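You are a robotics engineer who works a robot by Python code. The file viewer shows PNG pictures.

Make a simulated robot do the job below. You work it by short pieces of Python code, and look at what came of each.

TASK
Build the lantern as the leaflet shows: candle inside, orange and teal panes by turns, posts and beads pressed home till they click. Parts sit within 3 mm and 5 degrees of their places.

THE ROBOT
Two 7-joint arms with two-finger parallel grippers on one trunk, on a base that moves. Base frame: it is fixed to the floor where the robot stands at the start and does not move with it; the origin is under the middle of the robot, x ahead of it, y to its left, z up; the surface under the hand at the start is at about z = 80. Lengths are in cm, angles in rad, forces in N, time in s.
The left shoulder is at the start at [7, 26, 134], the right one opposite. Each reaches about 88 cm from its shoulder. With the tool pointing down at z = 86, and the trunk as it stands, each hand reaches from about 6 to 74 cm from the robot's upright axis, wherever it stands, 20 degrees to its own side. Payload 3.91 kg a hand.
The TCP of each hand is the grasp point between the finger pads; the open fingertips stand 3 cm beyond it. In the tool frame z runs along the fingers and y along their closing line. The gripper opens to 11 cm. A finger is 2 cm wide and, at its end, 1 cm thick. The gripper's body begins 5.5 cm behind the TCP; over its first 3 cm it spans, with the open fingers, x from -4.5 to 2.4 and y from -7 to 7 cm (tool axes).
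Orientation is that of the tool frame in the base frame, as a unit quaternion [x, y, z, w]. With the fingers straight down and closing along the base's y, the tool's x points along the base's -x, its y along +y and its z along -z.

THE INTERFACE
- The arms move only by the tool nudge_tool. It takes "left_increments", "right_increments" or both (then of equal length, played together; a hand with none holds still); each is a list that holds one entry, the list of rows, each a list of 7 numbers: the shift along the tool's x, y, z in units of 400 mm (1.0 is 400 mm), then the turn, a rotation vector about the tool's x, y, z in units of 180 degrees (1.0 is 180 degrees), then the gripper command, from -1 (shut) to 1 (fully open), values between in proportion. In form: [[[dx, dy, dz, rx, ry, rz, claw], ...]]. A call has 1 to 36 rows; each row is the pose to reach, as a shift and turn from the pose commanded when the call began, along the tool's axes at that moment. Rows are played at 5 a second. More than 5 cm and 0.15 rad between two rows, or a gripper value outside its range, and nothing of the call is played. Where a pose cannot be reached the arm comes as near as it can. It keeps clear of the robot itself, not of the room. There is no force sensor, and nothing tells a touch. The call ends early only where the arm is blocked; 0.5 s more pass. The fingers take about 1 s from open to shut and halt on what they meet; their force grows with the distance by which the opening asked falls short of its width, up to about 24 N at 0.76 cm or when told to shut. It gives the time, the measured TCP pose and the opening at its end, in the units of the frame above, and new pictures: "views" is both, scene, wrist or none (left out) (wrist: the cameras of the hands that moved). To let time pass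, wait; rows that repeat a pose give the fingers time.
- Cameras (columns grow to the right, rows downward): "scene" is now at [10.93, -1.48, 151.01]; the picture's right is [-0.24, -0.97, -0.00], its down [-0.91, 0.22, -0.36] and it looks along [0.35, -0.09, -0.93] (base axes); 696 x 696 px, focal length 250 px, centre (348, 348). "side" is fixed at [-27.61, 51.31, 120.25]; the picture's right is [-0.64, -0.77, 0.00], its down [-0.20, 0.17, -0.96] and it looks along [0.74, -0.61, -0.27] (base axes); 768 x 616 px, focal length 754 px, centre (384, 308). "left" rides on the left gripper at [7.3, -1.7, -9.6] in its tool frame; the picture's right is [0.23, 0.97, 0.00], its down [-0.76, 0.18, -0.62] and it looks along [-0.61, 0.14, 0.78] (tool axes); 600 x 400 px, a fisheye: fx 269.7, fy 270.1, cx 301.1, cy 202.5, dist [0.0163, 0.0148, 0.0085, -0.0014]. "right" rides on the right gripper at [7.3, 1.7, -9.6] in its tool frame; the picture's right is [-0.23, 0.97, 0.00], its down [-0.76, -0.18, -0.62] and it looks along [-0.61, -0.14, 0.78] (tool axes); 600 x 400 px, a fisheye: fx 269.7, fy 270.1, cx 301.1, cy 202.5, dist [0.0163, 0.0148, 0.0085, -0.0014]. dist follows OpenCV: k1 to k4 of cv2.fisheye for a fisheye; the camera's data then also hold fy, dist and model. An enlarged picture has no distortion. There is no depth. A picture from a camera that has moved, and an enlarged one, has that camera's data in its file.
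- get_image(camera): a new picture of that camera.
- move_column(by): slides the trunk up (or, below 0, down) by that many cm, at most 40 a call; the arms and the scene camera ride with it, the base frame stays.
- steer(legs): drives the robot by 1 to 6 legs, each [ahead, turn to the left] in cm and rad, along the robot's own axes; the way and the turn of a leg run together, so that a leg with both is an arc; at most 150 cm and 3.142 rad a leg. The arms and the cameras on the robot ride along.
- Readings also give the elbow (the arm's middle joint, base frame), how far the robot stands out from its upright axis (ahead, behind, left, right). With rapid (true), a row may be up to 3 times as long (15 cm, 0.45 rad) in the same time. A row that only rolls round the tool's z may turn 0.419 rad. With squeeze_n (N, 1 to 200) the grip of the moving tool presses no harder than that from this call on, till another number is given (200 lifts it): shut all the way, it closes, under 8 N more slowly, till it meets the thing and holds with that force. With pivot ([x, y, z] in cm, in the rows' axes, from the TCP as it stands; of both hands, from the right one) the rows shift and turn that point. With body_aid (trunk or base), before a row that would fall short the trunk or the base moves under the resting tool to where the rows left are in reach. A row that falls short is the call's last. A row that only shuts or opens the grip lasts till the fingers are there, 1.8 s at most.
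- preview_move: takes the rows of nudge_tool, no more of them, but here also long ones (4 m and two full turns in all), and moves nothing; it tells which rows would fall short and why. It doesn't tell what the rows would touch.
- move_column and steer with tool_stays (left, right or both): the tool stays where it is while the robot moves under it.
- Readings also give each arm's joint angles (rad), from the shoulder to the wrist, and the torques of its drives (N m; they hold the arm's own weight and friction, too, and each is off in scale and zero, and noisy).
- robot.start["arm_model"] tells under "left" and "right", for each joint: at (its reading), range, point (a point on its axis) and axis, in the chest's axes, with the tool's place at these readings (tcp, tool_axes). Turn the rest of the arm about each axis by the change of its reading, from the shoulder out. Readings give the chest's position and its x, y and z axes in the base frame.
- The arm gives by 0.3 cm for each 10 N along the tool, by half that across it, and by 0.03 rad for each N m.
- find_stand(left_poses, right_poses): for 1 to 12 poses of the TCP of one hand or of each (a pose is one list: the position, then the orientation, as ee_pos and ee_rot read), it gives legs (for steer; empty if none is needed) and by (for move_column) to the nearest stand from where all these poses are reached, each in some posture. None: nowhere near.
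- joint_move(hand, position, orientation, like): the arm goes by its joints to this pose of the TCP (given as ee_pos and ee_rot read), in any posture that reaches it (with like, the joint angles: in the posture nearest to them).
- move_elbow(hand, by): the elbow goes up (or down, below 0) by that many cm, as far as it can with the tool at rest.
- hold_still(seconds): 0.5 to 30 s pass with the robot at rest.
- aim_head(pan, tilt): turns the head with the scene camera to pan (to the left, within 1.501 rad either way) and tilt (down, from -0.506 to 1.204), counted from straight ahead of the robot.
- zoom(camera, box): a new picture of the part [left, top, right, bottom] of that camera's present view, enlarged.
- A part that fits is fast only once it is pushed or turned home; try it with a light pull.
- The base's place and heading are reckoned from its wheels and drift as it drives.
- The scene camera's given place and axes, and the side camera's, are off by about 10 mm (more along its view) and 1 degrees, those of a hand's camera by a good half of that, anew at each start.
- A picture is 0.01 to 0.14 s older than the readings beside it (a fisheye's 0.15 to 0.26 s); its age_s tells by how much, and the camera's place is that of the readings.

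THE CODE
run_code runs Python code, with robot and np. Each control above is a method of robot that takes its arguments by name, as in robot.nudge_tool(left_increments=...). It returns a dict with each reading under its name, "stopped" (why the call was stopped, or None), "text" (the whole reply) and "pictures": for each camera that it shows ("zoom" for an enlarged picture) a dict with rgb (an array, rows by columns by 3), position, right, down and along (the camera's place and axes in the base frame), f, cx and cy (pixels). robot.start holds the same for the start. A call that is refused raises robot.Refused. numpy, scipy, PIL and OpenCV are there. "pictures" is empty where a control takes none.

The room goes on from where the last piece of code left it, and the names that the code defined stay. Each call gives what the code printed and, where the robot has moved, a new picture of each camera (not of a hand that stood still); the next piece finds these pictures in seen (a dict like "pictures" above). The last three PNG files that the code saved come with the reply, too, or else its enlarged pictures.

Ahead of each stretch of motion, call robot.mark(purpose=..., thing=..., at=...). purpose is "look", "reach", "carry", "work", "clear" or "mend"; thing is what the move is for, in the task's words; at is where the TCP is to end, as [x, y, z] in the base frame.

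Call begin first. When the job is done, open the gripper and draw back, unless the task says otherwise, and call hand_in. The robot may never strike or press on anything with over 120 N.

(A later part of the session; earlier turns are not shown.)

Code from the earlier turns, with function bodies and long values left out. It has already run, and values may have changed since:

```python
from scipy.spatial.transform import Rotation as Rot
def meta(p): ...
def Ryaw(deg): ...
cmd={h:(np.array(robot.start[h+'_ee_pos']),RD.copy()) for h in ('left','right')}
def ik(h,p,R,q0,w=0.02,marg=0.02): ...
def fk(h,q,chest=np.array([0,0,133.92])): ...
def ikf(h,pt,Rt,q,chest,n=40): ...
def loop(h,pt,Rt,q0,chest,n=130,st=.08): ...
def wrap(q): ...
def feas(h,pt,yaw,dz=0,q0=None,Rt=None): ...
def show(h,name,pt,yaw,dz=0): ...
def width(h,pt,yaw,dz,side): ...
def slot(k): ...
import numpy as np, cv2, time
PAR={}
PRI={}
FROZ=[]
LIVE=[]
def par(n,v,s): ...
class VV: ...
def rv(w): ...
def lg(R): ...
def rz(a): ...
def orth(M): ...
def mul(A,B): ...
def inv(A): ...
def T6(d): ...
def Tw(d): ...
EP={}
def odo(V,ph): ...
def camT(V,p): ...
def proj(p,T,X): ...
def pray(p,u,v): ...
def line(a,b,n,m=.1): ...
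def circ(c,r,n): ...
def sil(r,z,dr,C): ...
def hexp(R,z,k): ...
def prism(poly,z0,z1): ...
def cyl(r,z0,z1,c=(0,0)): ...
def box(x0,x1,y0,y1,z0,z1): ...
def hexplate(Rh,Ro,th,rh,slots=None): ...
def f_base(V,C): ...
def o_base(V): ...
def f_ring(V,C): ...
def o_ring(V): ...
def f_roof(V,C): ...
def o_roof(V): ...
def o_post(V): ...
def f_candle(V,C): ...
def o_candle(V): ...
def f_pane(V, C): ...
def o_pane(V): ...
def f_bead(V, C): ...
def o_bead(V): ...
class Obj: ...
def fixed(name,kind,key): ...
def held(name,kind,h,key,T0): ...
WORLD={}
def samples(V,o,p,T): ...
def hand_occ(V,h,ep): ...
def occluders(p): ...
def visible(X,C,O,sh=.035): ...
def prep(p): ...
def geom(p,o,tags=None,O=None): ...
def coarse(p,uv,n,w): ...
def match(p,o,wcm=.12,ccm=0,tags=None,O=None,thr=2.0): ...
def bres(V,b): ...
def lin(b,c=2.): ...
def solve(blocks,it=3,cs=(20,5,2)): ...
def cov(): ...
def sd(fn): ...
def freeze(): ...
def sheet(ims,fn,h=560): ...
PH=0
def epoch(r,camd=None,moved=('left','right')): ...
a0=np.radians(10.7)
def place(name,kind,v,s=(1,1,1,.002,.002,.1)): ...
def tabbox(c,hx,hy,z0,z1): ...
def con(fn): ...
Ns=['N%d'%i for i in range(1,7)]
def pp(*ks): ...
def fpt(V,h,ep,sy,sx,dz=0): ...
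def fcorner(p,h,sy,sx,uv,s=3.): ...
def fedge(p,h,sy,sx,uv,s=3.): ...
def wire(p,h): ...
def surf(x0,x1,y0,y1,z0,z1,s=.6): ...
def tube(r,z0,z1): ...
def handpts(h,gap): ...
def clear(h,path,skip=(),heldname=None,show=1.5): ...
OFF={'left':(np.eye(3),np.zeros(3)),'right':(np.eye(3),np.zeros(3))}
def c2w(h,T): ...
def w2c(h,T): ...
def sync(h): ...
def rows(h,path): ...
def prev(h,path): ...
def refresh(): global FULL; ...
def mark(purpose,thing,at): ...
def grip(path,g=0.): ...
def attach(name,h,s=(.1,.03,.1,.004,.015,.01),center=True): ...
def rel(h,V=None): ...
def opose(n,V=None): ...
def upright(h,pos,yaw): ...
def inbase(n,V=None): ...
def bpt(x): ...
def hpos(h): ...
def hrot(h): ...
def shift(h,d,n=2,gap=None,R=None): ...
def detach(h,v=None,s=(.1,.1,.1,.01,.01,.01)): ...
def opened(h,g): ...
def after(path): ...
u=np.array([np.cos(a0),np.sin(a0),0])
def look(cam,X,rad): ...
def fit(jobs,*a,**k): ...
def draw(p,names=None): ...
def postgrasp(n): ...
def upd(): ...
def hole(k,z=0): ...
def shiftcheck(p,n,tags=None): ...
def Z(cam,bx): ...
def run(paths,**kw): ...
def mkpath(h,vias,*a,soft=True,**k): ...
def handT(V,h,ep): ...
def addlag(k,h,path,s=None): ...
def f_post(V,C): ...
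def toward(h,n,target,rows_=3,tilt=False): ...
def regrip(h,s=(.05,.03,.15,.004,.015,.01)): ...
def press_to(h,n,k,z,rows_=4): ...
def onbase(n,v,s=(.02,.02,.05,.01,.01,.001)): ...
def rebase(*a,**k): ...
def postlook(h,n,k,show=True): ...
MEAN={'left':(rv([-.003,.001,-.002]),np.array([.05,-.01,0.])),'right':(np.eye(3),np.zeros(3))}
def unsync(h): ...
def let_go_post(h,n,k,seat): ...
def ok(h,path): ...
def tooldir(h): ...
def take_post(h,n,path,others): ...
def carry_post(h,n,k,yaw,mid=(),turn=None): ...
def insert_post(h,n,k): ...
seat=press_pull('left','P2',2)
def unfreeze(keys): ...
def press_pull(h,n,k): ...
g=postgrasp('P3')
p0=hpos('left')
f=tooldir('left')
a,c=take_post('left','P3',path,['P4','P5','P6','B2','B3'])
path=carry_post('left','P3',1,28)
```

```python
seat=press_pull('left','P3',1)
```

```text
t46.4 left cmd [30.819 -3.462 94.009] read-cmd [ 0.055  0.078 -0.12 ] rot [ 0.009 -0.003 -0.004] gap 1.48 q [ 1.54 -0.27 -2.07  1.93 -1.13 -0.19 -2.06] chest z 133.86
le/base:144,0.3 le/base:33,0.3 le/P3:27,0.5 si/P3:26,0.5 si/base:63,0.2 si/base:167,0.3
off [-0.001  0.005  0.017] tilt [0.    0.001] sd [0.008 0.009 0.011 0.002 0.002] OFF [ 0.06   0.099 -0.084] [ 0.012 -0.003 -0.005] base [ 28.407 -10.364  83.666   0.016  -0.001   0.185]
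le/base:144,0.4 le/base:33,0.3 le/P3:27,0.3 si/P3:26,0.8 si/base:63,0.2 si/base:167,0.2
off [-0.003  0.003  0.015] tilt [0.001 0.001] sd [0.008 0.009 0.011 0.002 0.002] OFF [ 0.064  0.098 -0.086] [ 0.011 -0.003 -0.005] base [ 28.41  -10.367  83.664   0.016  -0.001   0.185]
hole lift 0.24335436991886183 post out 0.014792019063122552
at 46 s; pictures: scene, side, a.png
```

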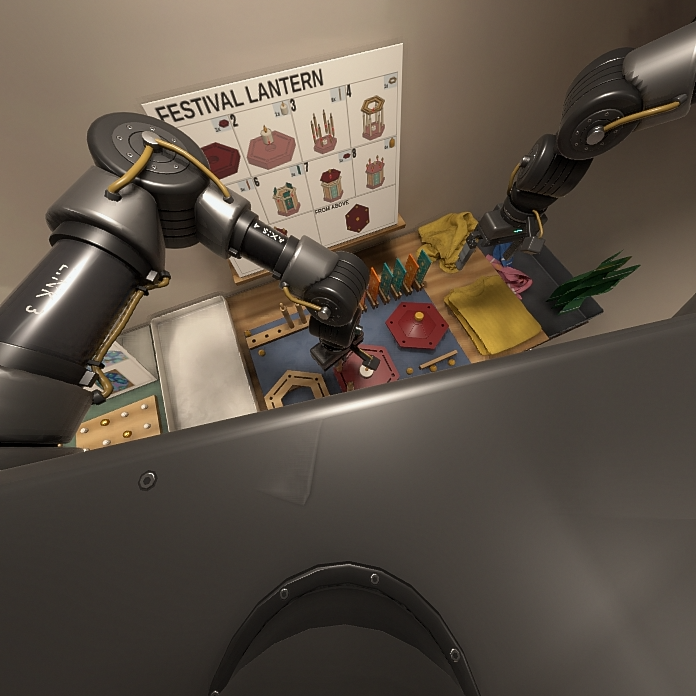

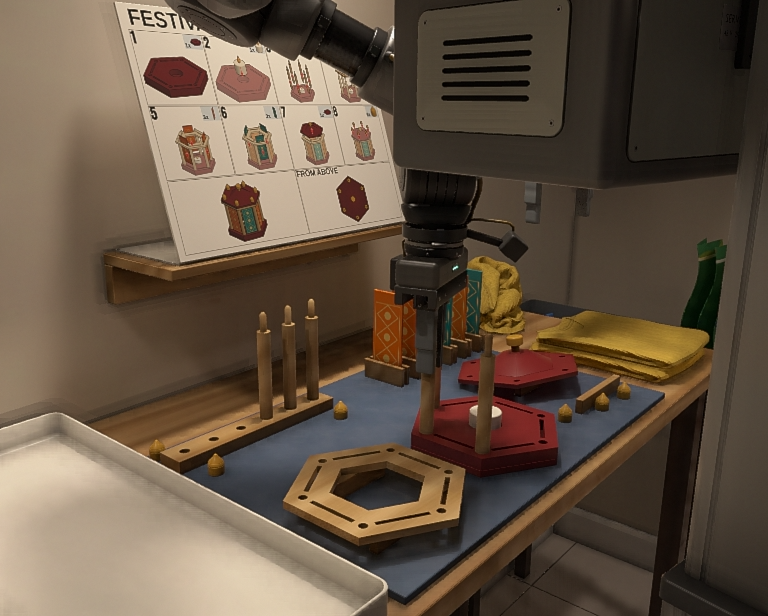

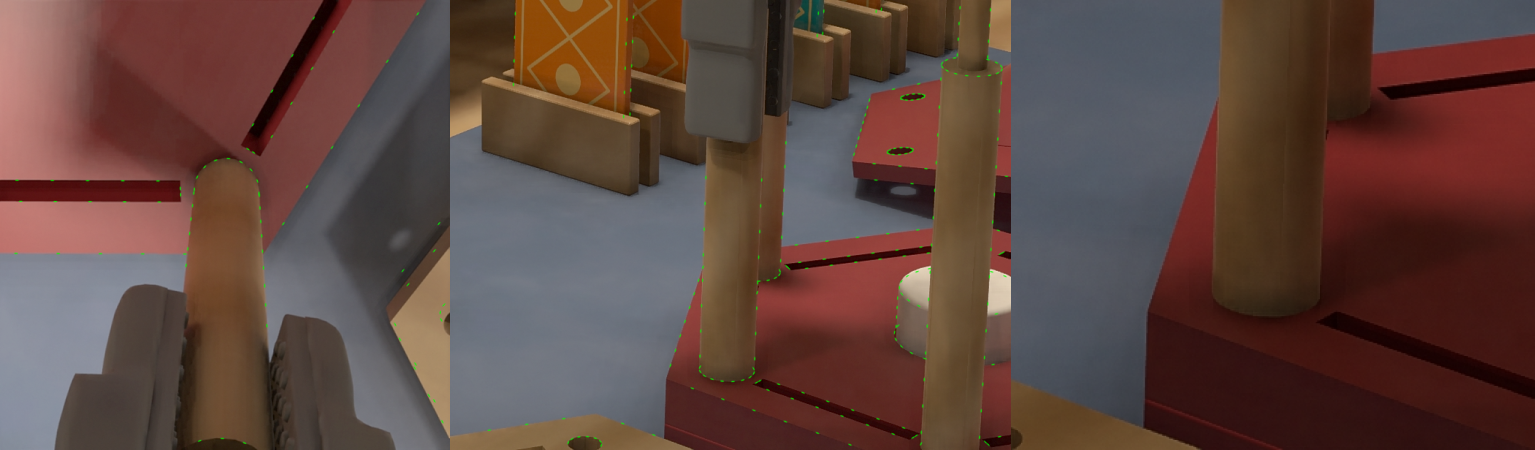

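```python
bc=np.array([28.4,-10.5])
def q7s(h,pt,yaw,dz,Rt=None):
    out=[w for c in feas(h,pt,yaw,dz,Rt=Rt) for w,el in c if w[2]<0 and w[1]<1.4]
    return out
Rp=[('P4',[47.45,8.05,93.2],10.7),('P4u',[47.45,8.05,98],10.7),('H4',[21,-11.9,94],90),('H4b',[21,-11.9,103],90),('H5b',[25.9,-17.7,103],90),('s100',slot(100.7)+[111],190),('s160',slot(160.7)+[111],70),('s220',slot(220.7)+[111],130),('s280',slot(280.7)+[111],190),('N6',[54.9,-34.1,96],10.7),('N1',[51.2,-14.5,96],10.7)]
Lp=[('rL',[23.2,15.4,86],10.7),('rL2',[23.2,13,101],10.7),('rP',[27.2,-4.3,101],10.7),('rP2',[27.2,-4.3,97],10.7),('H1b',[35.9,-9.1,100],30),('H3b',[23.4,-4.8,103],30),('B2',[41.2,18.1,84],40),('B3',[44.7,-1.2,84],20)]
print('        '+''.join(['%6s'%p[0] for p in Rp+Lp]))
for back in (8,9,10,11,12):
    for dz in (-4,0,4,7):
        print('%3d %3d '%(back,dz)+''.join(['%6d'%width('right',np.array(p)+[back,0,0],y,dz,1) for n,p,y in Rp]+['%6d'%width('left',np.array(p)+[back,0,0],y,dz,-1) for n,p,y in Lp]))
for n,p,y in Rp:
    o=q7s('right',np.array(p)+[10,0,0],y,0)
    if o: print(n,y,np.round(o[0],2),np.round(o[-1],2))
```

```text
P4   P4u    H4   H4b   H5b  s100  s160  s220  s280    N6    N1    rL   rL2    rP   rP2   H1b   H3b    B2    B3
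  8  -4     18    16    17     0    18    25    25     0    20    19    19    15    19    17    16    15    15    21     8
  8   0     12    18    16    11    17    24    24     0    19    22    21    16    18    16    16    15    14    17     7
  8   4      0    24    15    18    17    23    23     0    18    27    23    16    16    16    15    15    12    12     9
  8   7      0     0    15    16    16    22    22    14    17    40    26     8    16    15    15    15    13     9    10
  9  -4     13    16    17     4    19    25    26     0    19    19    19    15    20    17    16    16    16    21     7
  9   0      0    12    15    19    18    24    24     1    19    23    21    17    17    16    16    15    14    15     7
  9   4      0     0    15    17    16    22    22    14    18    32    23    13    16    16    16    16    13    11     9
  9   7      0     0    15    16    16    22    21    18    17    40    28     7    16    15    17    16    13     9     0
 10  -4      0     7    17    16    18    24    26    14    19    20    20    17    20    18    17    16    16    18     7
 10   0      0     0    16    19    17    23    23    16    19    24    21    17    17    17    16    16    15    14     7
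 10   4      0     0    16    17    16    22    22    20    18    40    25    11    17    16    17    16    14    10     7
 10   7      0     0    16    16    17    22    21    19    18    40    32     6    16    17    17    16    14     8     0
 11  -4      0     0    18    21    18    24    25    22    19    21    20    17    19    18    18    16    17    17     5
 11   0      0     0    16    19    17    23    23    21    19    29    22    17    18    18    17    16    15    13     6
 11   4      0     0    16    17    17    22    21    19    18    30    26     9    17    17    17    16    15     9     0
 11   7      0     0    16    17    16    20    20    18    18    20    42     5    16    17    17    17    14     7     0
 12  -4      0     0    17    21    18    23    25    21    19    21    20    17    19    18    18    16    17    15     4
 12   0      0     0    16    19    17    22    23    20    18    28    23    18    18    18    17    16    16    12     6
 12   4      0     0    16    18    17    21    21    19    18    20    29     7    17    17    17    17    15     8     0
 12   7      0     0    17    17    17    20    20    18    18    14    42     4    17    17    18    17    15     8     0
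H4 90 [ 1.76 -0.11 -2.53  2.28 -0.63 -0.4   2.08] [ 1.32  0.22 -1.87  2.28 -1.46 -0.42  2.06]
H4b 90 [ 2.11 -0.18 -2.55  2.44 -0.42 -0.26  2.16] [ 1.57  0.2  -1.79  2.47 -1.43 -0.17  2.26]
H5b 90 [ 2.04  0.15 -2.53  2.37 -0.62 -0.18  1.88] [ 1.56  0.45 -1.76  2.38 -1.45 -0.14  1.92]
s100 190 [ 2.43 -0.3  -2.53  2.19 -0.2   0.21  0.43] [ 1.74  0.09 -1.62  2.16 -1.45  0.12  0.33]
s160 70 [ 2.47 -0.27 -2.53  2.41 -0.19  0.03  2.55] [ 1.76  0.14 -1.61  2.44 -1.42  0.11  2.65]
s220 130 [ 2.37 -0.   -2.54  2.48 -0.4  -0.02  1.34] [ 1.93  0.32 -1.86  2.51 -1.2   0.07  1.45]
s280 190 [ 2.31  0.14 -2.56  2.31 -0.51  0.12  0.09] [ 1.76  0.47 -1.68  2.31 -1.44  0.11  0.09]
N6 10.7 [ 1.67  0.33 -2.55  1.04 -0.74  0.52  2.27] [ 1.33  0.4  -1.36  0.63 -1.46 -0.23  1.58]
N1 10.7 [ 1.73  0.03 -2.53  1.24 -0.68  0.42  2.71] [ 1.35  0.18 -1.53  0.97 -1.45 -0.18  2.16]
at 46 s; pictures: none, as the robot has not moved
```

```python
for back,dz in ((7,0),(7,7),(7,8)):
    print('%3d %3d '%(back,dz)+''.join(['%6d'%width('right',np.array(p)+[back,0,0],y,dz,1) for n,p,y in Rp]+['%6d'%width('left',np.array(p)+[back,0,0],y,dz,-1) for n,p,y in Lp]))
let_go_post('left','P3',1,seat)
Rg,tg=opose('ring');rg=tg+Rg@[0,6.3,0];print(rg)
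p0=hpos('left');f=tooldir('left');tgt=np.array([rg[0]+7,rg[1],92.5])
path=mkpath('left',[p0+5*f+[0,0,1.],[tgt[0]+1,tgt[1]-5,94],tgt],Ryaw(np.degrees(a0)),6.2,blend=4,rs=(.2,.9),gs=(.35,.9),v=3.2)
print(len(path),clear('left',path));ok('left',path)
mark('clear','post',tgt);run({'left':path})
refresh();a=look('left',tg,10);fit([(a,'ring')]);freeze();sync('left')
mark('reach','post',[40,-5,97])
r=robot.steer(legs=[[-7,0]]);print(r['text'])
```

```text
7   0     39    18    15     0    17    25    17     0    19    21    21    16    18    15    15    15    13    18     6
  7   7      0    33    14    15    16    22    21     2    18    33    25     9    15    14    15    15    11    10     9
  7   8      0    14    15    15    16    21    20     8    18    40    26     7    15    14    15    15    12     9    10
t47.6 left cmd [30.819 -3.462 93.709] read-cmd [0.017 0.007 0.05 ] rot [-0.    -0.     0.004] gap 2.57 q [ 1.53 -0.26 -2.07  1.93 -1.13 -0.2  -2.06] chest z 133.87
P3 in base [ 0.003  0.002  0.013 -0.002 -0.    -0.   ] base [ 28.404 -10.377  83.535   0.     -0.      0.184]
[23.208 15.486 84.142]
11 {'P3': 0.31}
t50.1 left cmd [30.158 15.496 92.5  ] read-cmd [0.054 0.14  0.135] rot [-0.003 -0.001  0.002] gap 6.15 q [ 1.49  0.22 -2.22  2.32 -1.1  -0.5  -2.52] chest z 133.86
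le/ring:184,0.2
t: 51.8
left_ee_pos: [23.25, 15.65, 92.61]
left_ee_rot: [-0.096, 0.995, 0.001, 0.0]
left_finger_gap: 6.15
left_joint angles: [1.492, 0.223, -2.215, 2.321, -1.107, -0.496, -2.515]
left_joint torques: [17.79, -0.56, 5.92, 3.02, -0.03, 0.09, -0.26]
left_elbow: [37.06, 31.97, 129.25]
right_ee_pos: [36.66, -41.37, 105.76]
right_ee_rot: [0.001, 1.0, 0.0, -0.001]
right_finger_gap: 10.99
right_joint angles: [-0.93, 2.295, 0.454, 2.061, -0.859, 0.101, 2.588]
right_joint torques: [11.61, 8.3, 5.56, -1.52, -0.04, 0.22, -0.08]
right_elbow: [22.7, -53.49, 147.03]
trunk travel left (down, up): [-84.9, 9.1]
robot x, y, heading: [-6.9, -0.04, -0.002]
stands out: [52.1, 28.4, 40.1, 61.9]
chest position: [-6.72, 0.03, 133.79]
chest axes: [[1.0, -0.0002, -0.002], [0.0002, 1.0, 0.0002], [0.002, -0.0002, 1.0]]
head pan, tilt: [-0.241, 1.206]
at 52 s; pictures: scene, right, left, side, 329_zoom.png, 330_zoom.png, 334_zoom.png
```

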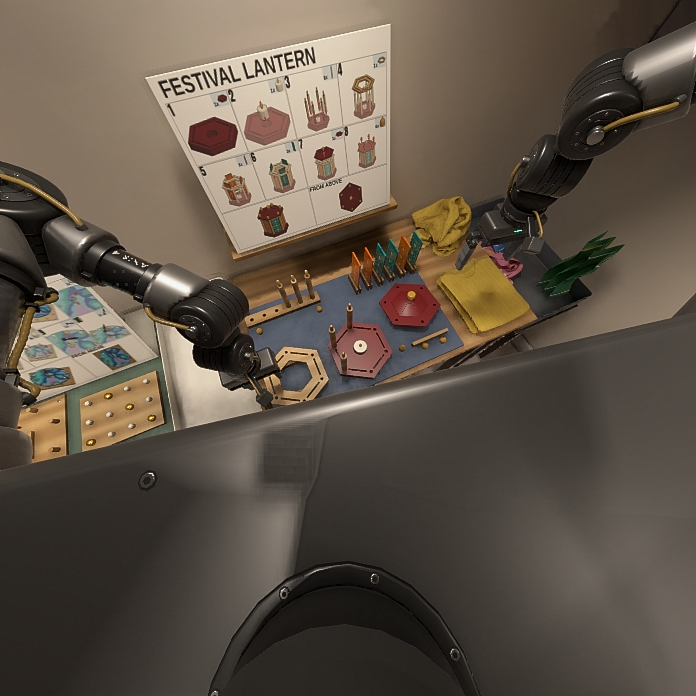

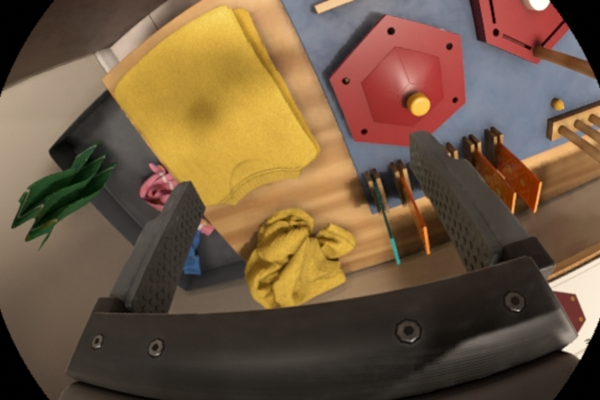

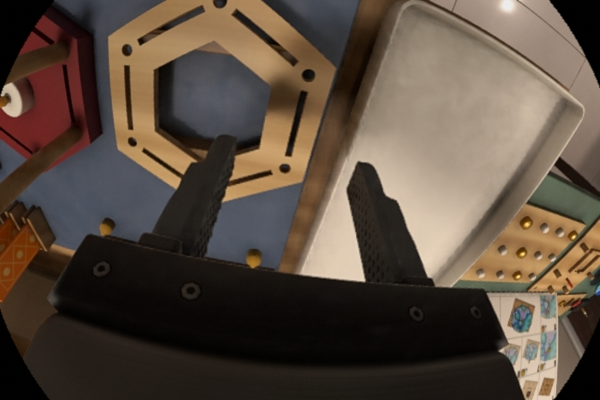

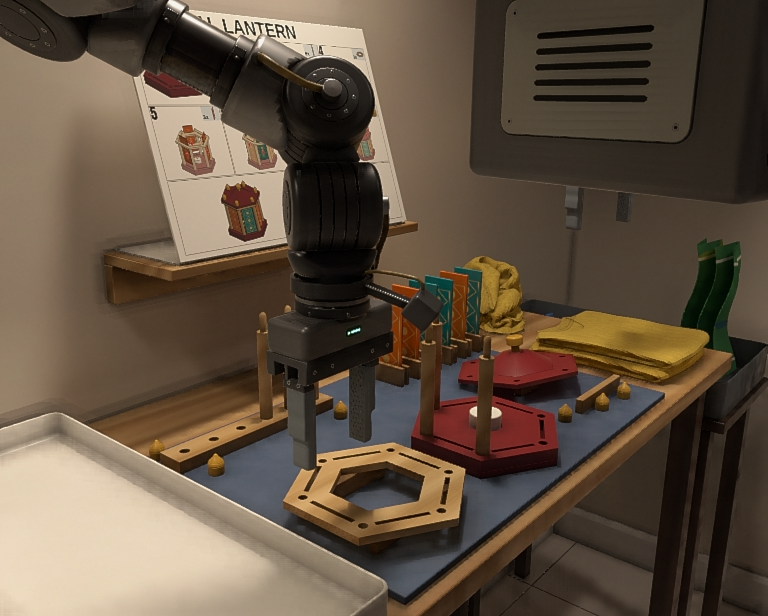

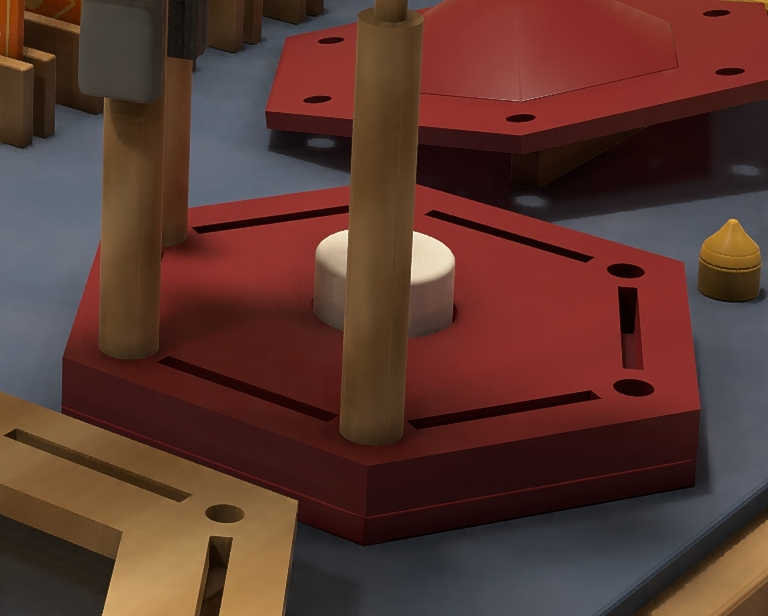

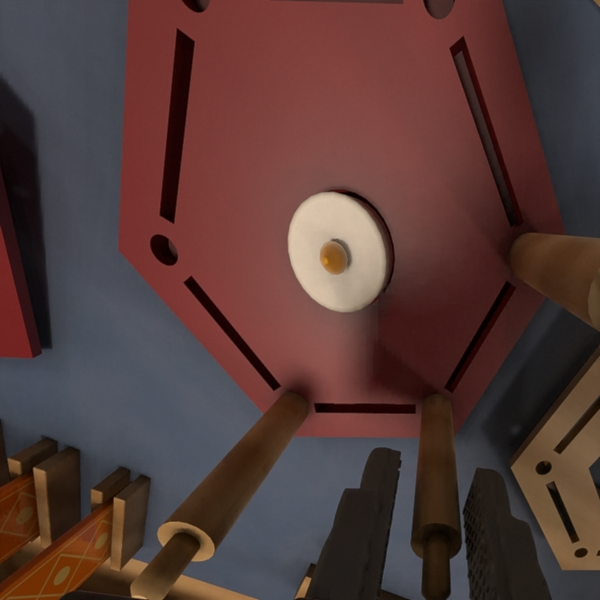

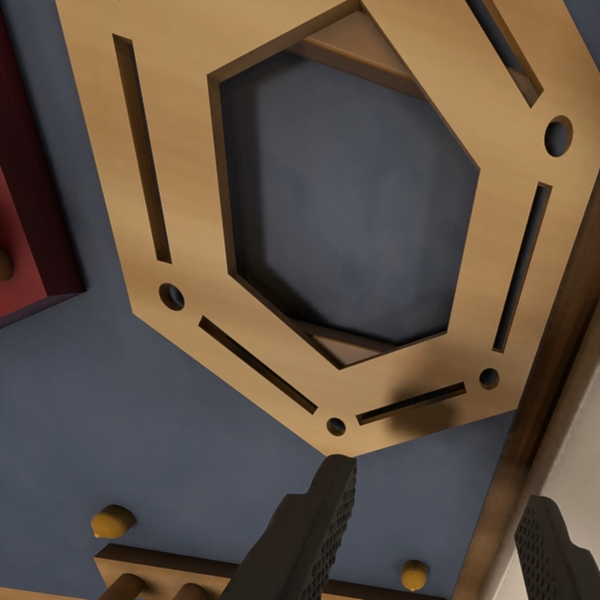

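```python
def after_body(r,newphase=True):
    global PH
    old={h:EP[max(EP)][h] for h in cmd}
    if newphase: PH+=1;par('odo%d'%PH,np.zeros(6),[.4,.4,.02,.0005,.0005,.008])
    camd={h:robot.get_image(camera=h)['pictures'][h] for h in cmd};k=epoch(r,camd);refresh()
    for h in cmd: e=EP[k][h];cmd[h]=(e['p'].copy(),orth(e['R']));print(h,e['p'])
    return k
cmd_old={h:(cmd[h][0].copy(),cmd[h][1].copy()) for h in cmd}
after_body(r)
a=look('left',opose('ring')[1],10);b=look('right',opose('roof')[1],10);s1=look('scene',bpt([0,0,3]),12);s2=look('scene',opose('roof')[1],10);b2=look('right',bpt([0,0,0]),8)
fit([(a,'ring'),(b,'roof'),(b2,'base'),(s1,'base'),(s2,'roof'),(s1,'P1'),(s1,'P2'),(s1,'P3')],ccm=.6);pp('odo1','right');print(sync('left'),sync('right'));freeze()
for n in('P1','P2','P3'): print(n,inbase(n))
cb=Z('right',[40,0,220,110]);print(meta(cb))
ch=np.array(r['chest position']);qR=np.array(r['right_joint angles'])
for tgt,yaw in (([38,-10,106],10.7),([38,-10,106],25),([36,-22,107],20)):
    print(tgt,yaw)
    for c in feas('right',np.array(tgt)-[ch[0],0,0],yaw):
        for q,el in c[::4]:
            if q[2]>0: continue
            q=q.copy();q[6]=q[6]+2*np.pi*(q[6]<-2)
            F=[fk('right',qR+(q-qR)*t,ch) for t in np.linspace(0,1,31)];P=np.array([f[0] for f in F]);E=np.array([f[2][3] for f in F]);W=np.array([f[2][5] for f in F])
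            print(np.round(q,2),'tcp',P.min(0).round(),P.max(0).round(),'elbow ymin',E[E[:,1].argmin()].round(),'wrist',W[W[:,1].argmin()].round(),'tilt',round(np.degrees(max(np.arccos(-f[1][2,2]*.99999) for f in F))))
```

```text
left [23.248 15.641 92.615]
right [ 36.631 -41.367 105.71 ]
le/ring:223,0.4 ri/roof:118,0.9 ri/base:140,1.7 sc/base:204,0.3 sc/roof:146,0.3 sc/P1:58,0.5 sc/P2:58,0.2 sc/P3:60,0.4
odo1 [-0.525  0.038  0.018 -0.    -0.001 -0.002] +- [0.044 0.043 0.018 0.    0.    0.001]
right [ 0.183 -0.248  0.925 -0.003 -0.003  0.008] +- [0.026 0.03  0.038 0.001 0.001 0.001]
(array([-0.455,  0.008,  0.101]), array([-0.002, -0.003, -0.   ])) (array([-0.645,  0.086,  0.082]), array([-0.001, -0.003, -0.003]))
P1 [ 7.611 -0.005  0.005 -0.002  0.001  0.   ]
P2 [-3.796  6.584  0.012  0.     0.    -0.   ]
P3 [ 3.81   6.577  0.007 -0.001  0.     0.   ]
{'position': array([ 29.3 , -39.68, 115.26]), 'right': array([0.227, 0.974, 0.   ]), 'down': array([ 0.762, -0.178,  0.623]), 'along': array([ 0.607, -0.141, -0.782]), 'f': 329.2, 'cx': 705.9, 'cy': 705.9, 'age_s': 0.245, 'rgb': (600, 600, 3), 'cam': 'right', 'R': array([[ 0.227,  0.762,  0.607],
       [ 0.974, -0.178, -0.141],
       [ 0.   ,  0.623, -0.782]]), 'ep': 27}
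[38, -10, 106] 10.7
[ 2.14 -0.04 -2.54  2.02 -0.49  0.18  3.25] tcp [ 29. -51.  97.] [ 38.  -1. 107.] elbow ymin [  3. -64. 133.] wrist [ 26. -55. 121.] tilt 59
[ 2.05  0.07 -2.36  2.01 -0.71  0.16  3.2 ] tcp [ 29. -51.  97.] [ 38.  -3. 107.] elbow ymin [  3. -64. 135.] wrist [ 26. -55. 122.] tilt 53
[ 1.95  0.16 -2.18  2.   -0.93  0.12  3.16] tcp [ 28. -52.  97.] [ 38.  -6. 107.] elbow ymin [  3. -64. 133.] wrist [ 26. -55. 121.] tilt 48
[ 1.82  0.22 -1.99  1.99 -1.14  0.08  3.12] tcp [ 28. -53.  96.] [ 38.  -8. 108.] elbow ymin [  3. -64. 134.] wrist [ 26. -56. 122.] tilt 42
[ 1.69  0.26 -1.8   1.97 -1.34  0.03  3.08] tcp [ 27. -53.  96.] [ 38. -10. 108.] elbow ymin [  3. -64. 134.] wrist [ 26. -56. 122.] tilt 38
[38, -10, 106] 25
[ 2.15 -0.05 -2.56  2.02 -0.46  0.18  3.  ] tcp [ 29. -51.  97.] [ 38.  -0. 107.] elbow ymin [  3. -64. 133.] wrist [ 26. -55. 121.] tilt 60
[ 2.07  0.05 -2.39  2.02 -0.68  0.16  2.96] tcp [ 29. -51.  97.] [ 38.  -3. 107.] elbow ymin [  3. -64. 134.] wrist [ 26. -55. 122.] tilt 54
[ 1.96  0.15 -2.21  2.01 -0.9   0.13  2.91] tcp [ 29. -52.  97.] [ 38.  -6. 107.] elbow ymin [  3. -64. 133.] wrist [ 26. -55. 121.] tilt 49
[ 1.84  0.21 -2.02  1.99 -1.11  0.09  2.87] tcp [ 28. -53.  96.] [ 38.  -8. 108.] elbow ymin [  3. -64. 134.] wrist [ 26. -56. 122.] tilt 43
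[ 1.71  0.26 -1.83  1.97 -1.32  0.04  2.84] tcp [ 27. -53.  96.] [ 38.  -9. 108.] elbow ymin [  3. -64. 134.] wrist [ 26. -56. 122.] tilt 38
[36, -22, 107] 20
[ 2.14  0.34 -2.53  2.21 -0.68  0.06  2.85] tcp [ 28. -52.  98.] [ 37. -13. 108.] elbow ymin [  3. -64. 135.] wrist [ 26. -55. 123.] tilt 47
[ 2.05  0.44 -2.34  2.21 -0.89  0.05  2.83] tcp [ 27. -52.  98.] [ 37. -16. 108.] elbow ymin [  3. -64. 134.] wrist [ 25. -55. 123.] tilt 41
[ 1.93  0.53 -2.13  2.2  -1.09  0.04  2.82] tcp [ 27. -53.  98.] [ 37. -18. 108.] elbow ymin [  3. -64. 133.] wrist [ 25. -55. 124.] tilt 36
[ 1.8   0.58 -1.92  2.2  -1.28  0.02  2.81] tcp [ 26. -53.  99.] [ 37. -20. 108.] elbow ymin [  3. -64. 134.] wrist [ 25. -55. 123.] tilt 32
[ 1.65  0.61 -1.7   2.19 -1.46  0.01  2.8 ] tcp [ 26. -53.  99.] [ 37. -22. 108.] elbow ymin [  3. -64. 135.] wrist [ 25. -55. 124.] tilt 28
at 52 s; pictures: 343_zoom.png, 344_zoom.png, 345_zoom.png
```

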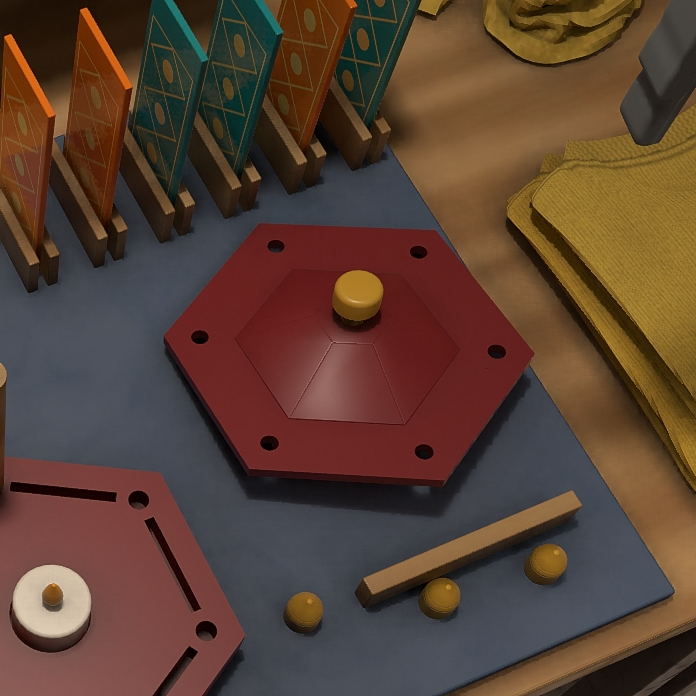

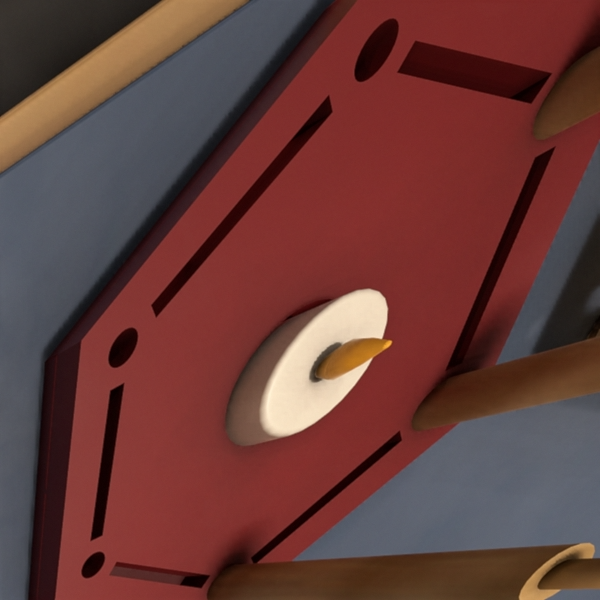

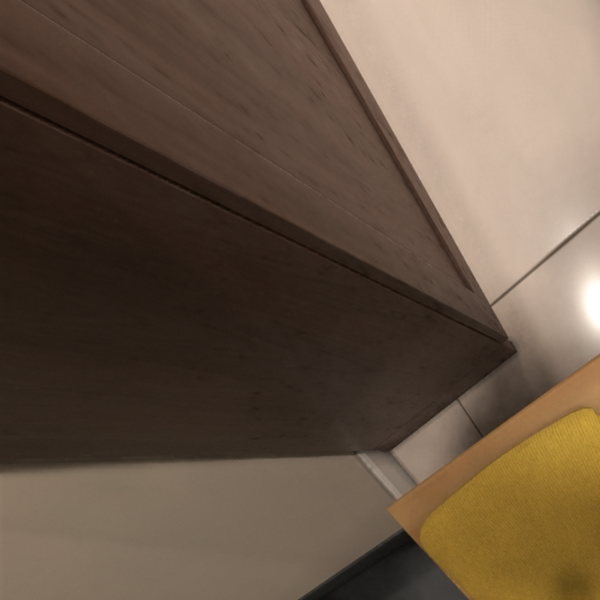

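```python
unfreeze(['odo1']);par('odo1',PAR['odo1'],[.25,.25,.02,.0005,.0005,.004])
tg_=[38.5,-22,107];qq,e=ik('right',np.array(tg_)-[ch[0],0,0],Ryaw(20),np.array([1.8,.58,-1.92,2.2,-1.28,.02,2.81]),w=.01);print(qq,e)
mark('reach','post',postgrasp('P6'))
r=robot.joint_move(hand='right',position=tg_,orientation=[float(x) for x in Rot.from_matrix(Ryaw(20)).as_quat()],like=[float(x) for x in qq]);print(r['text'])
```

```text
[ 1.795  0.567 -1.926  2.094 -1.276  0.05   2.722] 1.0317090138611411e-06
t: 57.7
left_ee_pos: [23.16, 15.66, 92.66]
left_ee_rot: [-0.096, 0.995, 0.001, 0.001]
left_finger_gap: 6.15
left_joint angles: [1.491, 0.225, -2.213, 2.323, -1.108, -0.496, -2.515]
left_joint torques: [17.97, -0.32, 5.08, 2.85, -0.04, -0.03, -0.18]
left_elbow: [37.06, 31.97, 129.25]
right_ee_pos: [38.51, -22.07, 106.95]
right_ee_rot: [-0.172, 0.985, 0.002, -0.001]
right_finger_gap: 10.99
right_joint angles: [1.801, 0.565, -1.934, 2.08, -1.265, 0.058, 2.714]
right_joint torques: [14.08, -0.59, 7.23, -0.48, -0.03, 0.12, -0.05]
right_elbow: [32.67, -44.1, 140.69]
trunk travel left (down, up): [-84.9, 9.1]
robot x, y, heading: [-6.89, -0.04, -0.002]
stands out: [51.9, 28.4, 40.1, 51.3]
chest position: [-7.02, -0.11, 133.81]
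chest axes: [[1.0, -0.0002, -0.0001], [0.0002, 1.0, 0.0002], [0.0001, -0.0002, 1.0]]
head pan, tilt: [-0.241, 1.206]
at 58 s; pictures: scene, right, side
```

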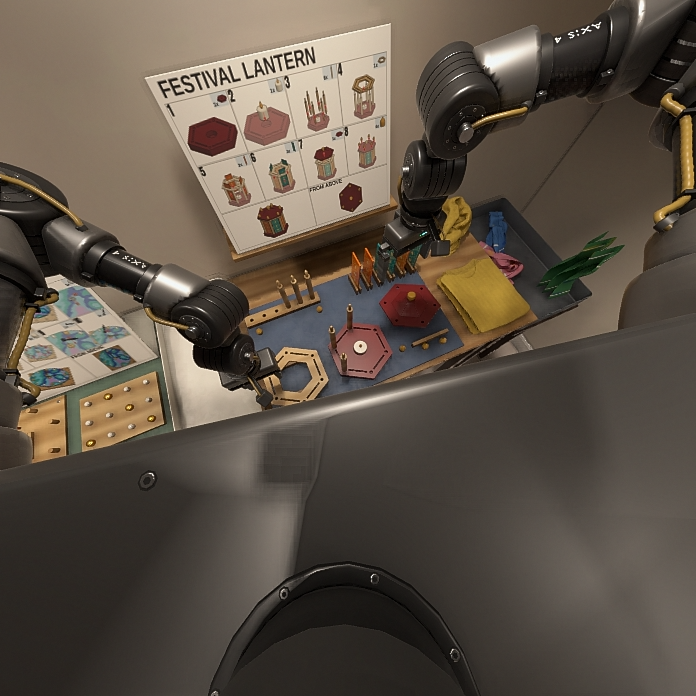

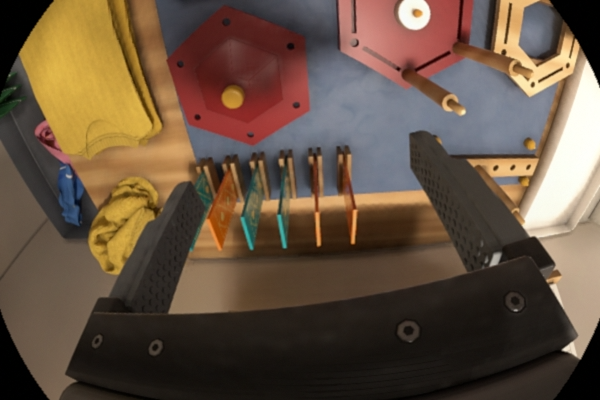

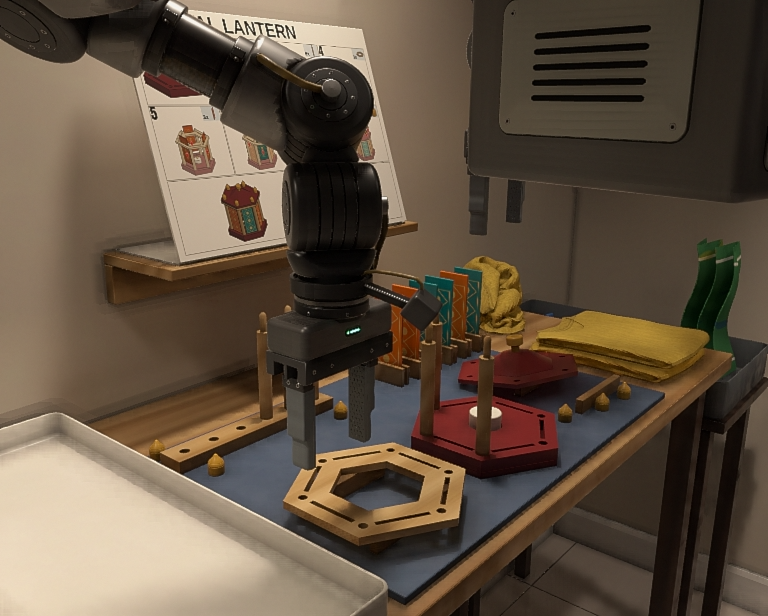

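```python
after_body(r,False);cmd['right']=(np.array(tg_,float),Ryaw(20));cmd['left']=(cmd_old['left'][0]+[-6.97,.03,0],cmd_old['left'][1])
a=look('left',opose('ring')[1],10);b=look('right',opose('roof')[1],10);s1=look('scene',bpt([0,0,3]),12);s2=look('scene',opose('roof')[1],10);b2=look('right',bpt([4,0,3]),9);b3=look('right',[52.5,-20,90],8)
fit([(a,'ring'),(b,'roof'),(b2,'base'),(b2,'P1'),(s1,'base'),(s2,'roof'),(s1,'P1'),(s1,'P2'),(s1,'P3')],ccm=.5);pp('odo1','right','r28','l28');print(sync('left'),sync('right'));freeze()
sheet([draw(b2),draw(b3)],'a.png',600)
MEAN['right']=(np.eye(3),odo(VV(),1)[1]+odo(VV(),1)[0]@[38,-10,95]-[38,-10,95]);print(MEAN['right'])
g=postgrasp('P6')
path=mkpath('right',[[43,-10,101.5],g-5*u+[0,-1,.8],g-2.7*u],Ryaw(12),2.6,blend=4,v=3.2)
print(len(path),clear('right',path));print(prev('right',path+mkpath('right',[g,g+[0,0,4.5]],start=path[-1])))
```

```text
left [23.155 15.597 92.644]
right [ 38.529 -21.984 106.932]
le/ring:223,0.4 ri/roof:145,0.4 ri/base:134,0.3 ri/P1:58,0.4 sc/base:203,0.3 sc/roof:146,0.2 sc/P1:58,0.4 sc/P2:58,0.2 sc/P3:60,0.4
odo1 [-0.039  0.005  0.01  -0.    -0.    -0.   ] +- [0.044 0.043 0.018 0.    0.    0.001]
right [ 0.169 -0.228  0.976 -0.001 -0.003  0.008] +- [0.026 0.03  0.037 0.001 0.001 0.001]
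r28 [ 0.024 -0.022 -0.011  0.001 -0.001 -0.001] +- [0.046 0.043 0.036 0.001 0.001 0.001]
l28 [-0.009  0.024 -0.059 -0.001  0.001  0.001] +- [0.046 0.042 0.026 0.001 0.001 0.001]
(array([-0.078,  0.101,  0.086]), array([-0.002, -0.001,  0.003])) (array([ 0.004,  0.001, -0.063]), array([ 0.004,  0.002, -0.004]))
(array([[1., 0., 0.],
       [0., 1., 0.],
       [0., 0., 1.]]), array([-0.041,  0.004,  0.013]))
13 {'P5': 1.24, 'P6': 1.29}
every row is in reach
at 58 s; pictures: scene, side, a.png
```

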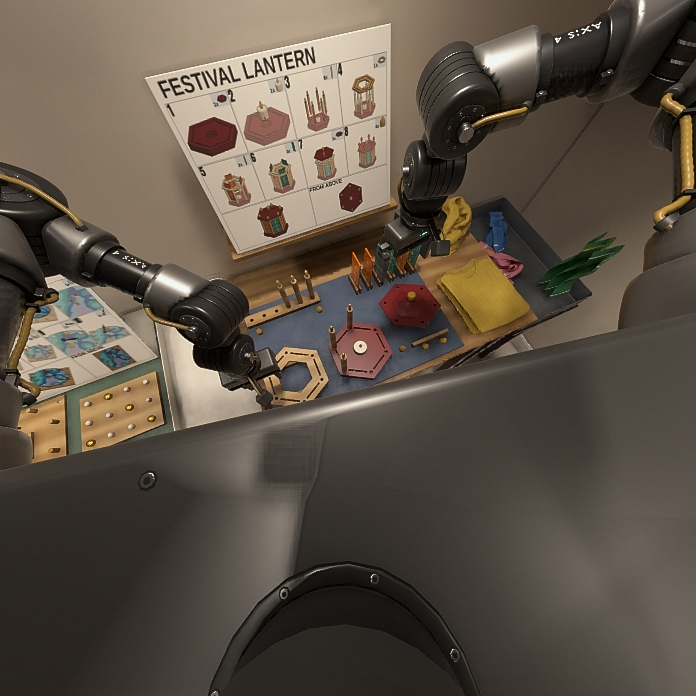

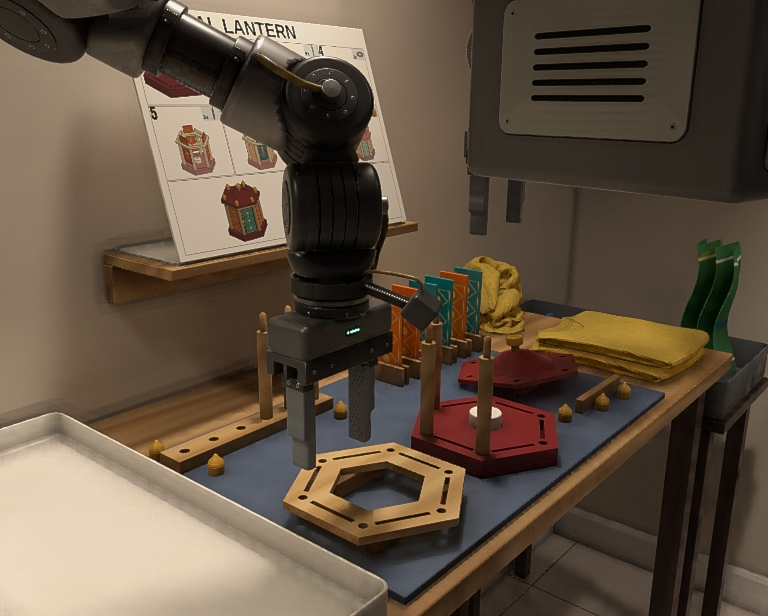

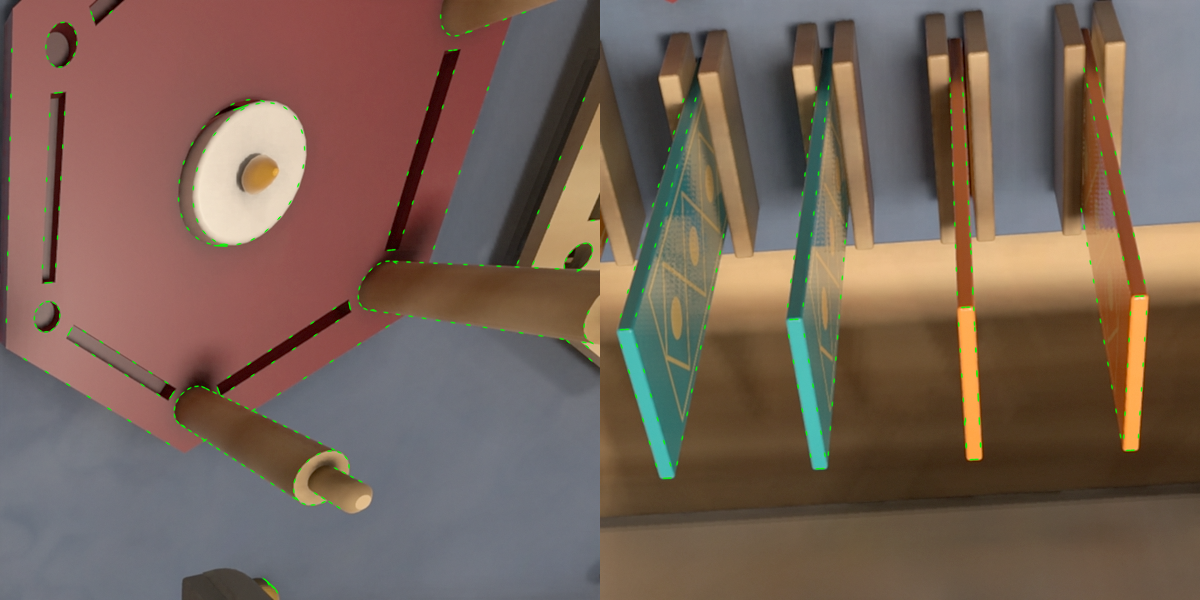

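```python
b4=look('right',[54,-29,90],8)
fit([(b3,n) for n in Ns[:4]]+[(b4,n) for n in Ns[3:]],ccm=0);pp('dpane');freeze()
for n in Ns: print(n,PAR[n+'_0'])
mark('reach','post',g);r=run({'right':path});refresh()
a=look('right',g+[0,2,-5],8);b=look('right',opose('N1')[1]+[0,-2,-5],8)
fit([(a,'P6'),(a,'P5'),(a,'P4'),(a,'B3'),(b,'N1'),(b,'N2')]);print(sync('right'));pp('right')
print('post in tool',mul(inv(handT(VV(),'right',max(EP))),opose('P6'))[1]);freeze()
sheet([draw(a),wire(a,'right')],'a.png',500)
```

```text
ri/N1:50,0.5 ri/N2:54,0.9 ri/N3:52,0.6 ri/N4:52,0.7 ri/N4:52,0.7 ri/N5:51,0.7 ri/N6:10,0.3
dpane [ 2.581  0.19  12.758] +- [0.003 0.001 0.299]
N1 [ 51.217 -14.523  94.416   0.027   0.001   0.187]
N2 [ 51.949 -18.451  94.417   0.028   0.001   0.185]
N3 [ 52.693 -22.374  94.422   0.027   0.005   0.186]
N4 [ 53.43  -26.299  94.413   0.025  -0.      0.184]
N5 [ 54.147 -30.21   94.438   0.025   0.006   0.182]
N6 [ 54.896 -34.143  94.42    0.026   0.004   0.174]
t60.5 right cmd [46.333 -0.307 93.214] read-cmd [-0.026 -0.001 -0.11 ] rot [0.004 0.003 0.004] gap 2.55 q [ 1.48 -0.09 -2.    1.2  -1.14  0.06  2.68] chest z 133.97
ri/P6:51,0.7 ri/P5:32,0.5 ri/P4:45,0.4 ri/B3:34,1.3 ri/N1:46,0.9 ri/N2:40,0.9
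(array([-0.09 , -0.008, -0.05 ]), array([0.004, 0.003, 0.003]))
right [ 0.168 -0.211  0.963  0.    -0.003  0.008] +- [0.024 0.027 0.034 0.001 0.001 0.001]
post in tool [-2.811 -0.097 10.207]
at 60 s; pictures: scene, right, side, a.png
```

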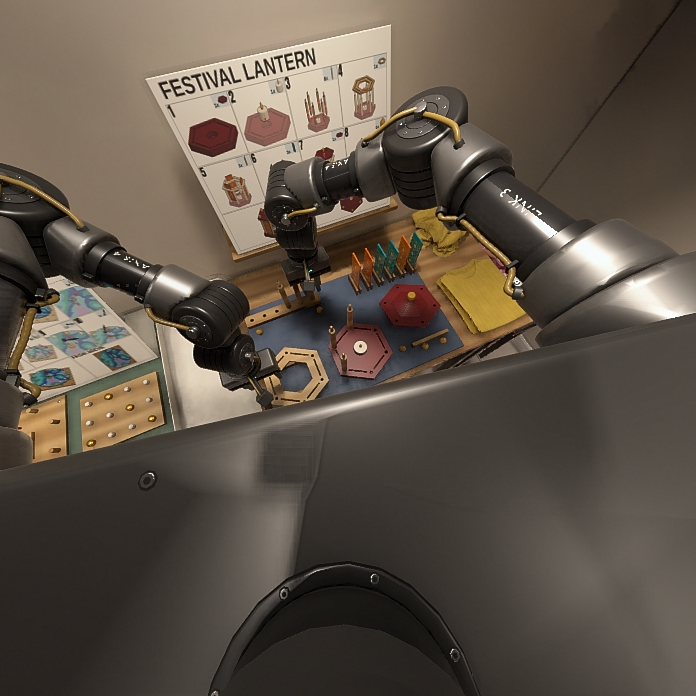

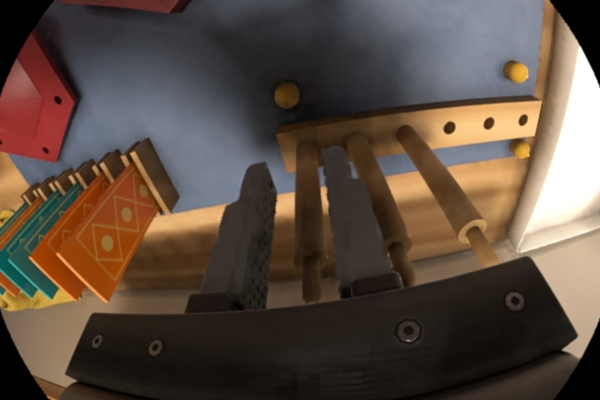

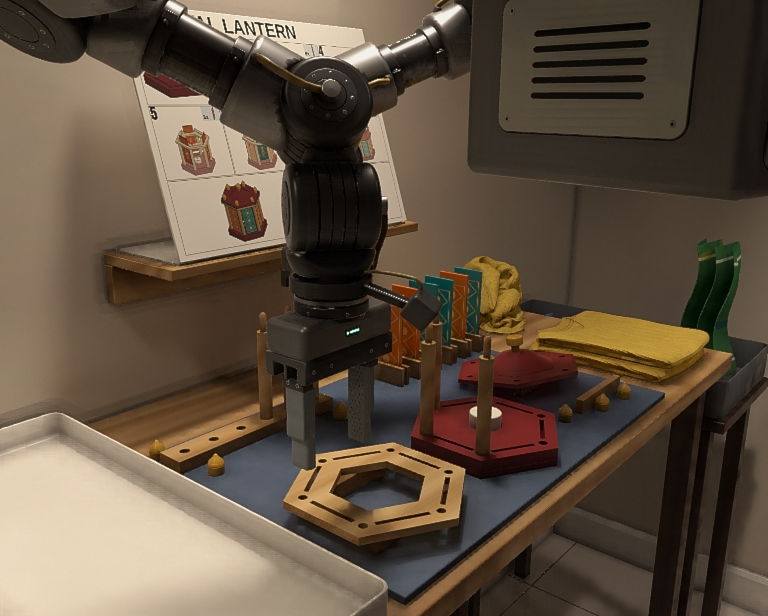

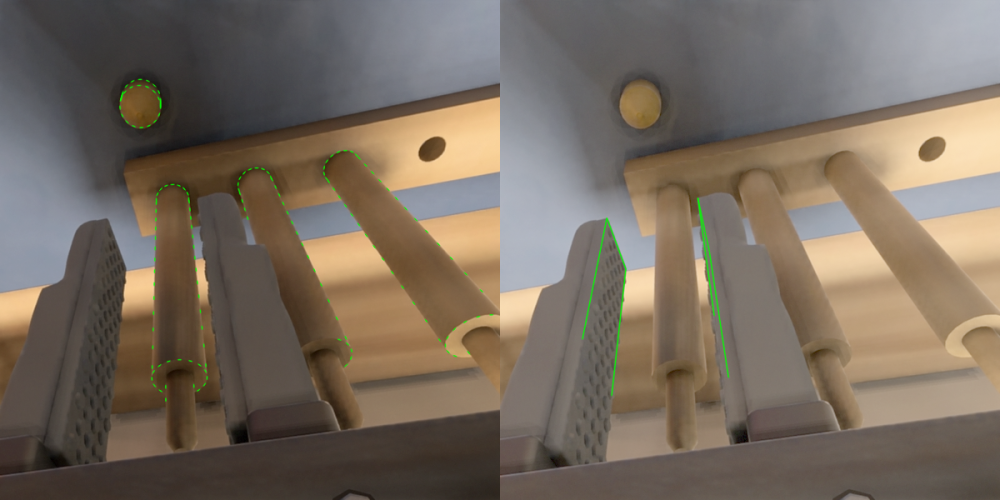

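```python
def postlook(h,n,k,show=True):
    refresh();a=look(h,bpt([0,0,0]),11);R,t=opose(n);b=look(h,t+[0,0,3],4.5);c=look('side',t+[0,0,4.5],8);d=look('side',bpt([0,0,0]),10.5);s1=look('scene',bpt([0,0,2]),10.5)
    B=fit([(a,'base'),(b,'base'),(b,n),(c,n),(c,'base'),(d,'base')],ccm=.35);sync(h);v,e=sd(lambda V:inbase(n,V));print('off',v[:3]-hexp(7.6,0,k),'tilt',v[3:5],'sd',e[:5],'OFF',OFF[h][1],lg(OFF[h][0]),'base',PAR[WORLD['base'].key])
    if show: sheet([draw(b),draw(c),c['rgb'][300:,200:568]],'a.png',450)
    return a,b,c
g=postgrasp('P6');path=mkpath('right',[g],v=1.5);print(clear('right',path))
a,c=take_post('right','P6',path,['P5','P4','B3'])
path=carry_post('right','P6',3,60,mid=[(40,-13),(30,-16)]);ok('right',path)
mark('carry','post',path[-1][0]-[0,0,1.65]);run({'right':path});postlook('right','P6',3)
```

```text
{'P5': 0.25, 'P6': 0.5, 'shelf': 1.22}
t62.1 right cmd [49.081  0.203 93.203] read-cmd [ 0.096  0.091 -0.005] rot [ 0.001 -0.005  0.003] gap 1.5 q [ 1.48 -0.15 -2.03  1.03 -1.14  0.13  2.58] chest z 133.97
ri/P6:37,0.7 si/P6:5,0.2 ri/P5:58,0.6 ri/P4:31,0.3 ri/B3:34,1.1
sync (array([-0.025,  0.069, -0.014]), array([ 0.002, -0.004,  0.004])) in hand [ 0.056 -0.051 10.179] [ 0.009 -0.002]
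19 [ 20.941 -11.638  95.359] {'*base': 0.35, 'P5': 1.41}
t66.0 right cmd [ 20.982 -11.642  95.346] read-cmd [ 0.116 -0.039 -0.036] rot [ 0.     0.003 -0.002] gap 1.5 q [ 1.51  0.08 -2.11  2.38 -1.22 -0.42  2.77] chest z 133.85
ri/base:131,0.5 ri/base:51,0.3 ri/P6:26,2.1 si/P6:33,0.8 si/base:69,0.3 si/base:145,0.3
off [-0.097 -0.034  1.648] tilt [0.012 0.003] sd [0.007 0.01  0.018 0.001 0.002] OFF [-0.021 -0.017  0.046] [-0.001  0.003 -0.001] base [ 28.412 -10.382  83.53    0.     -0.      0.184]
at 66 s; pictures: scene, right, side, a.png
```

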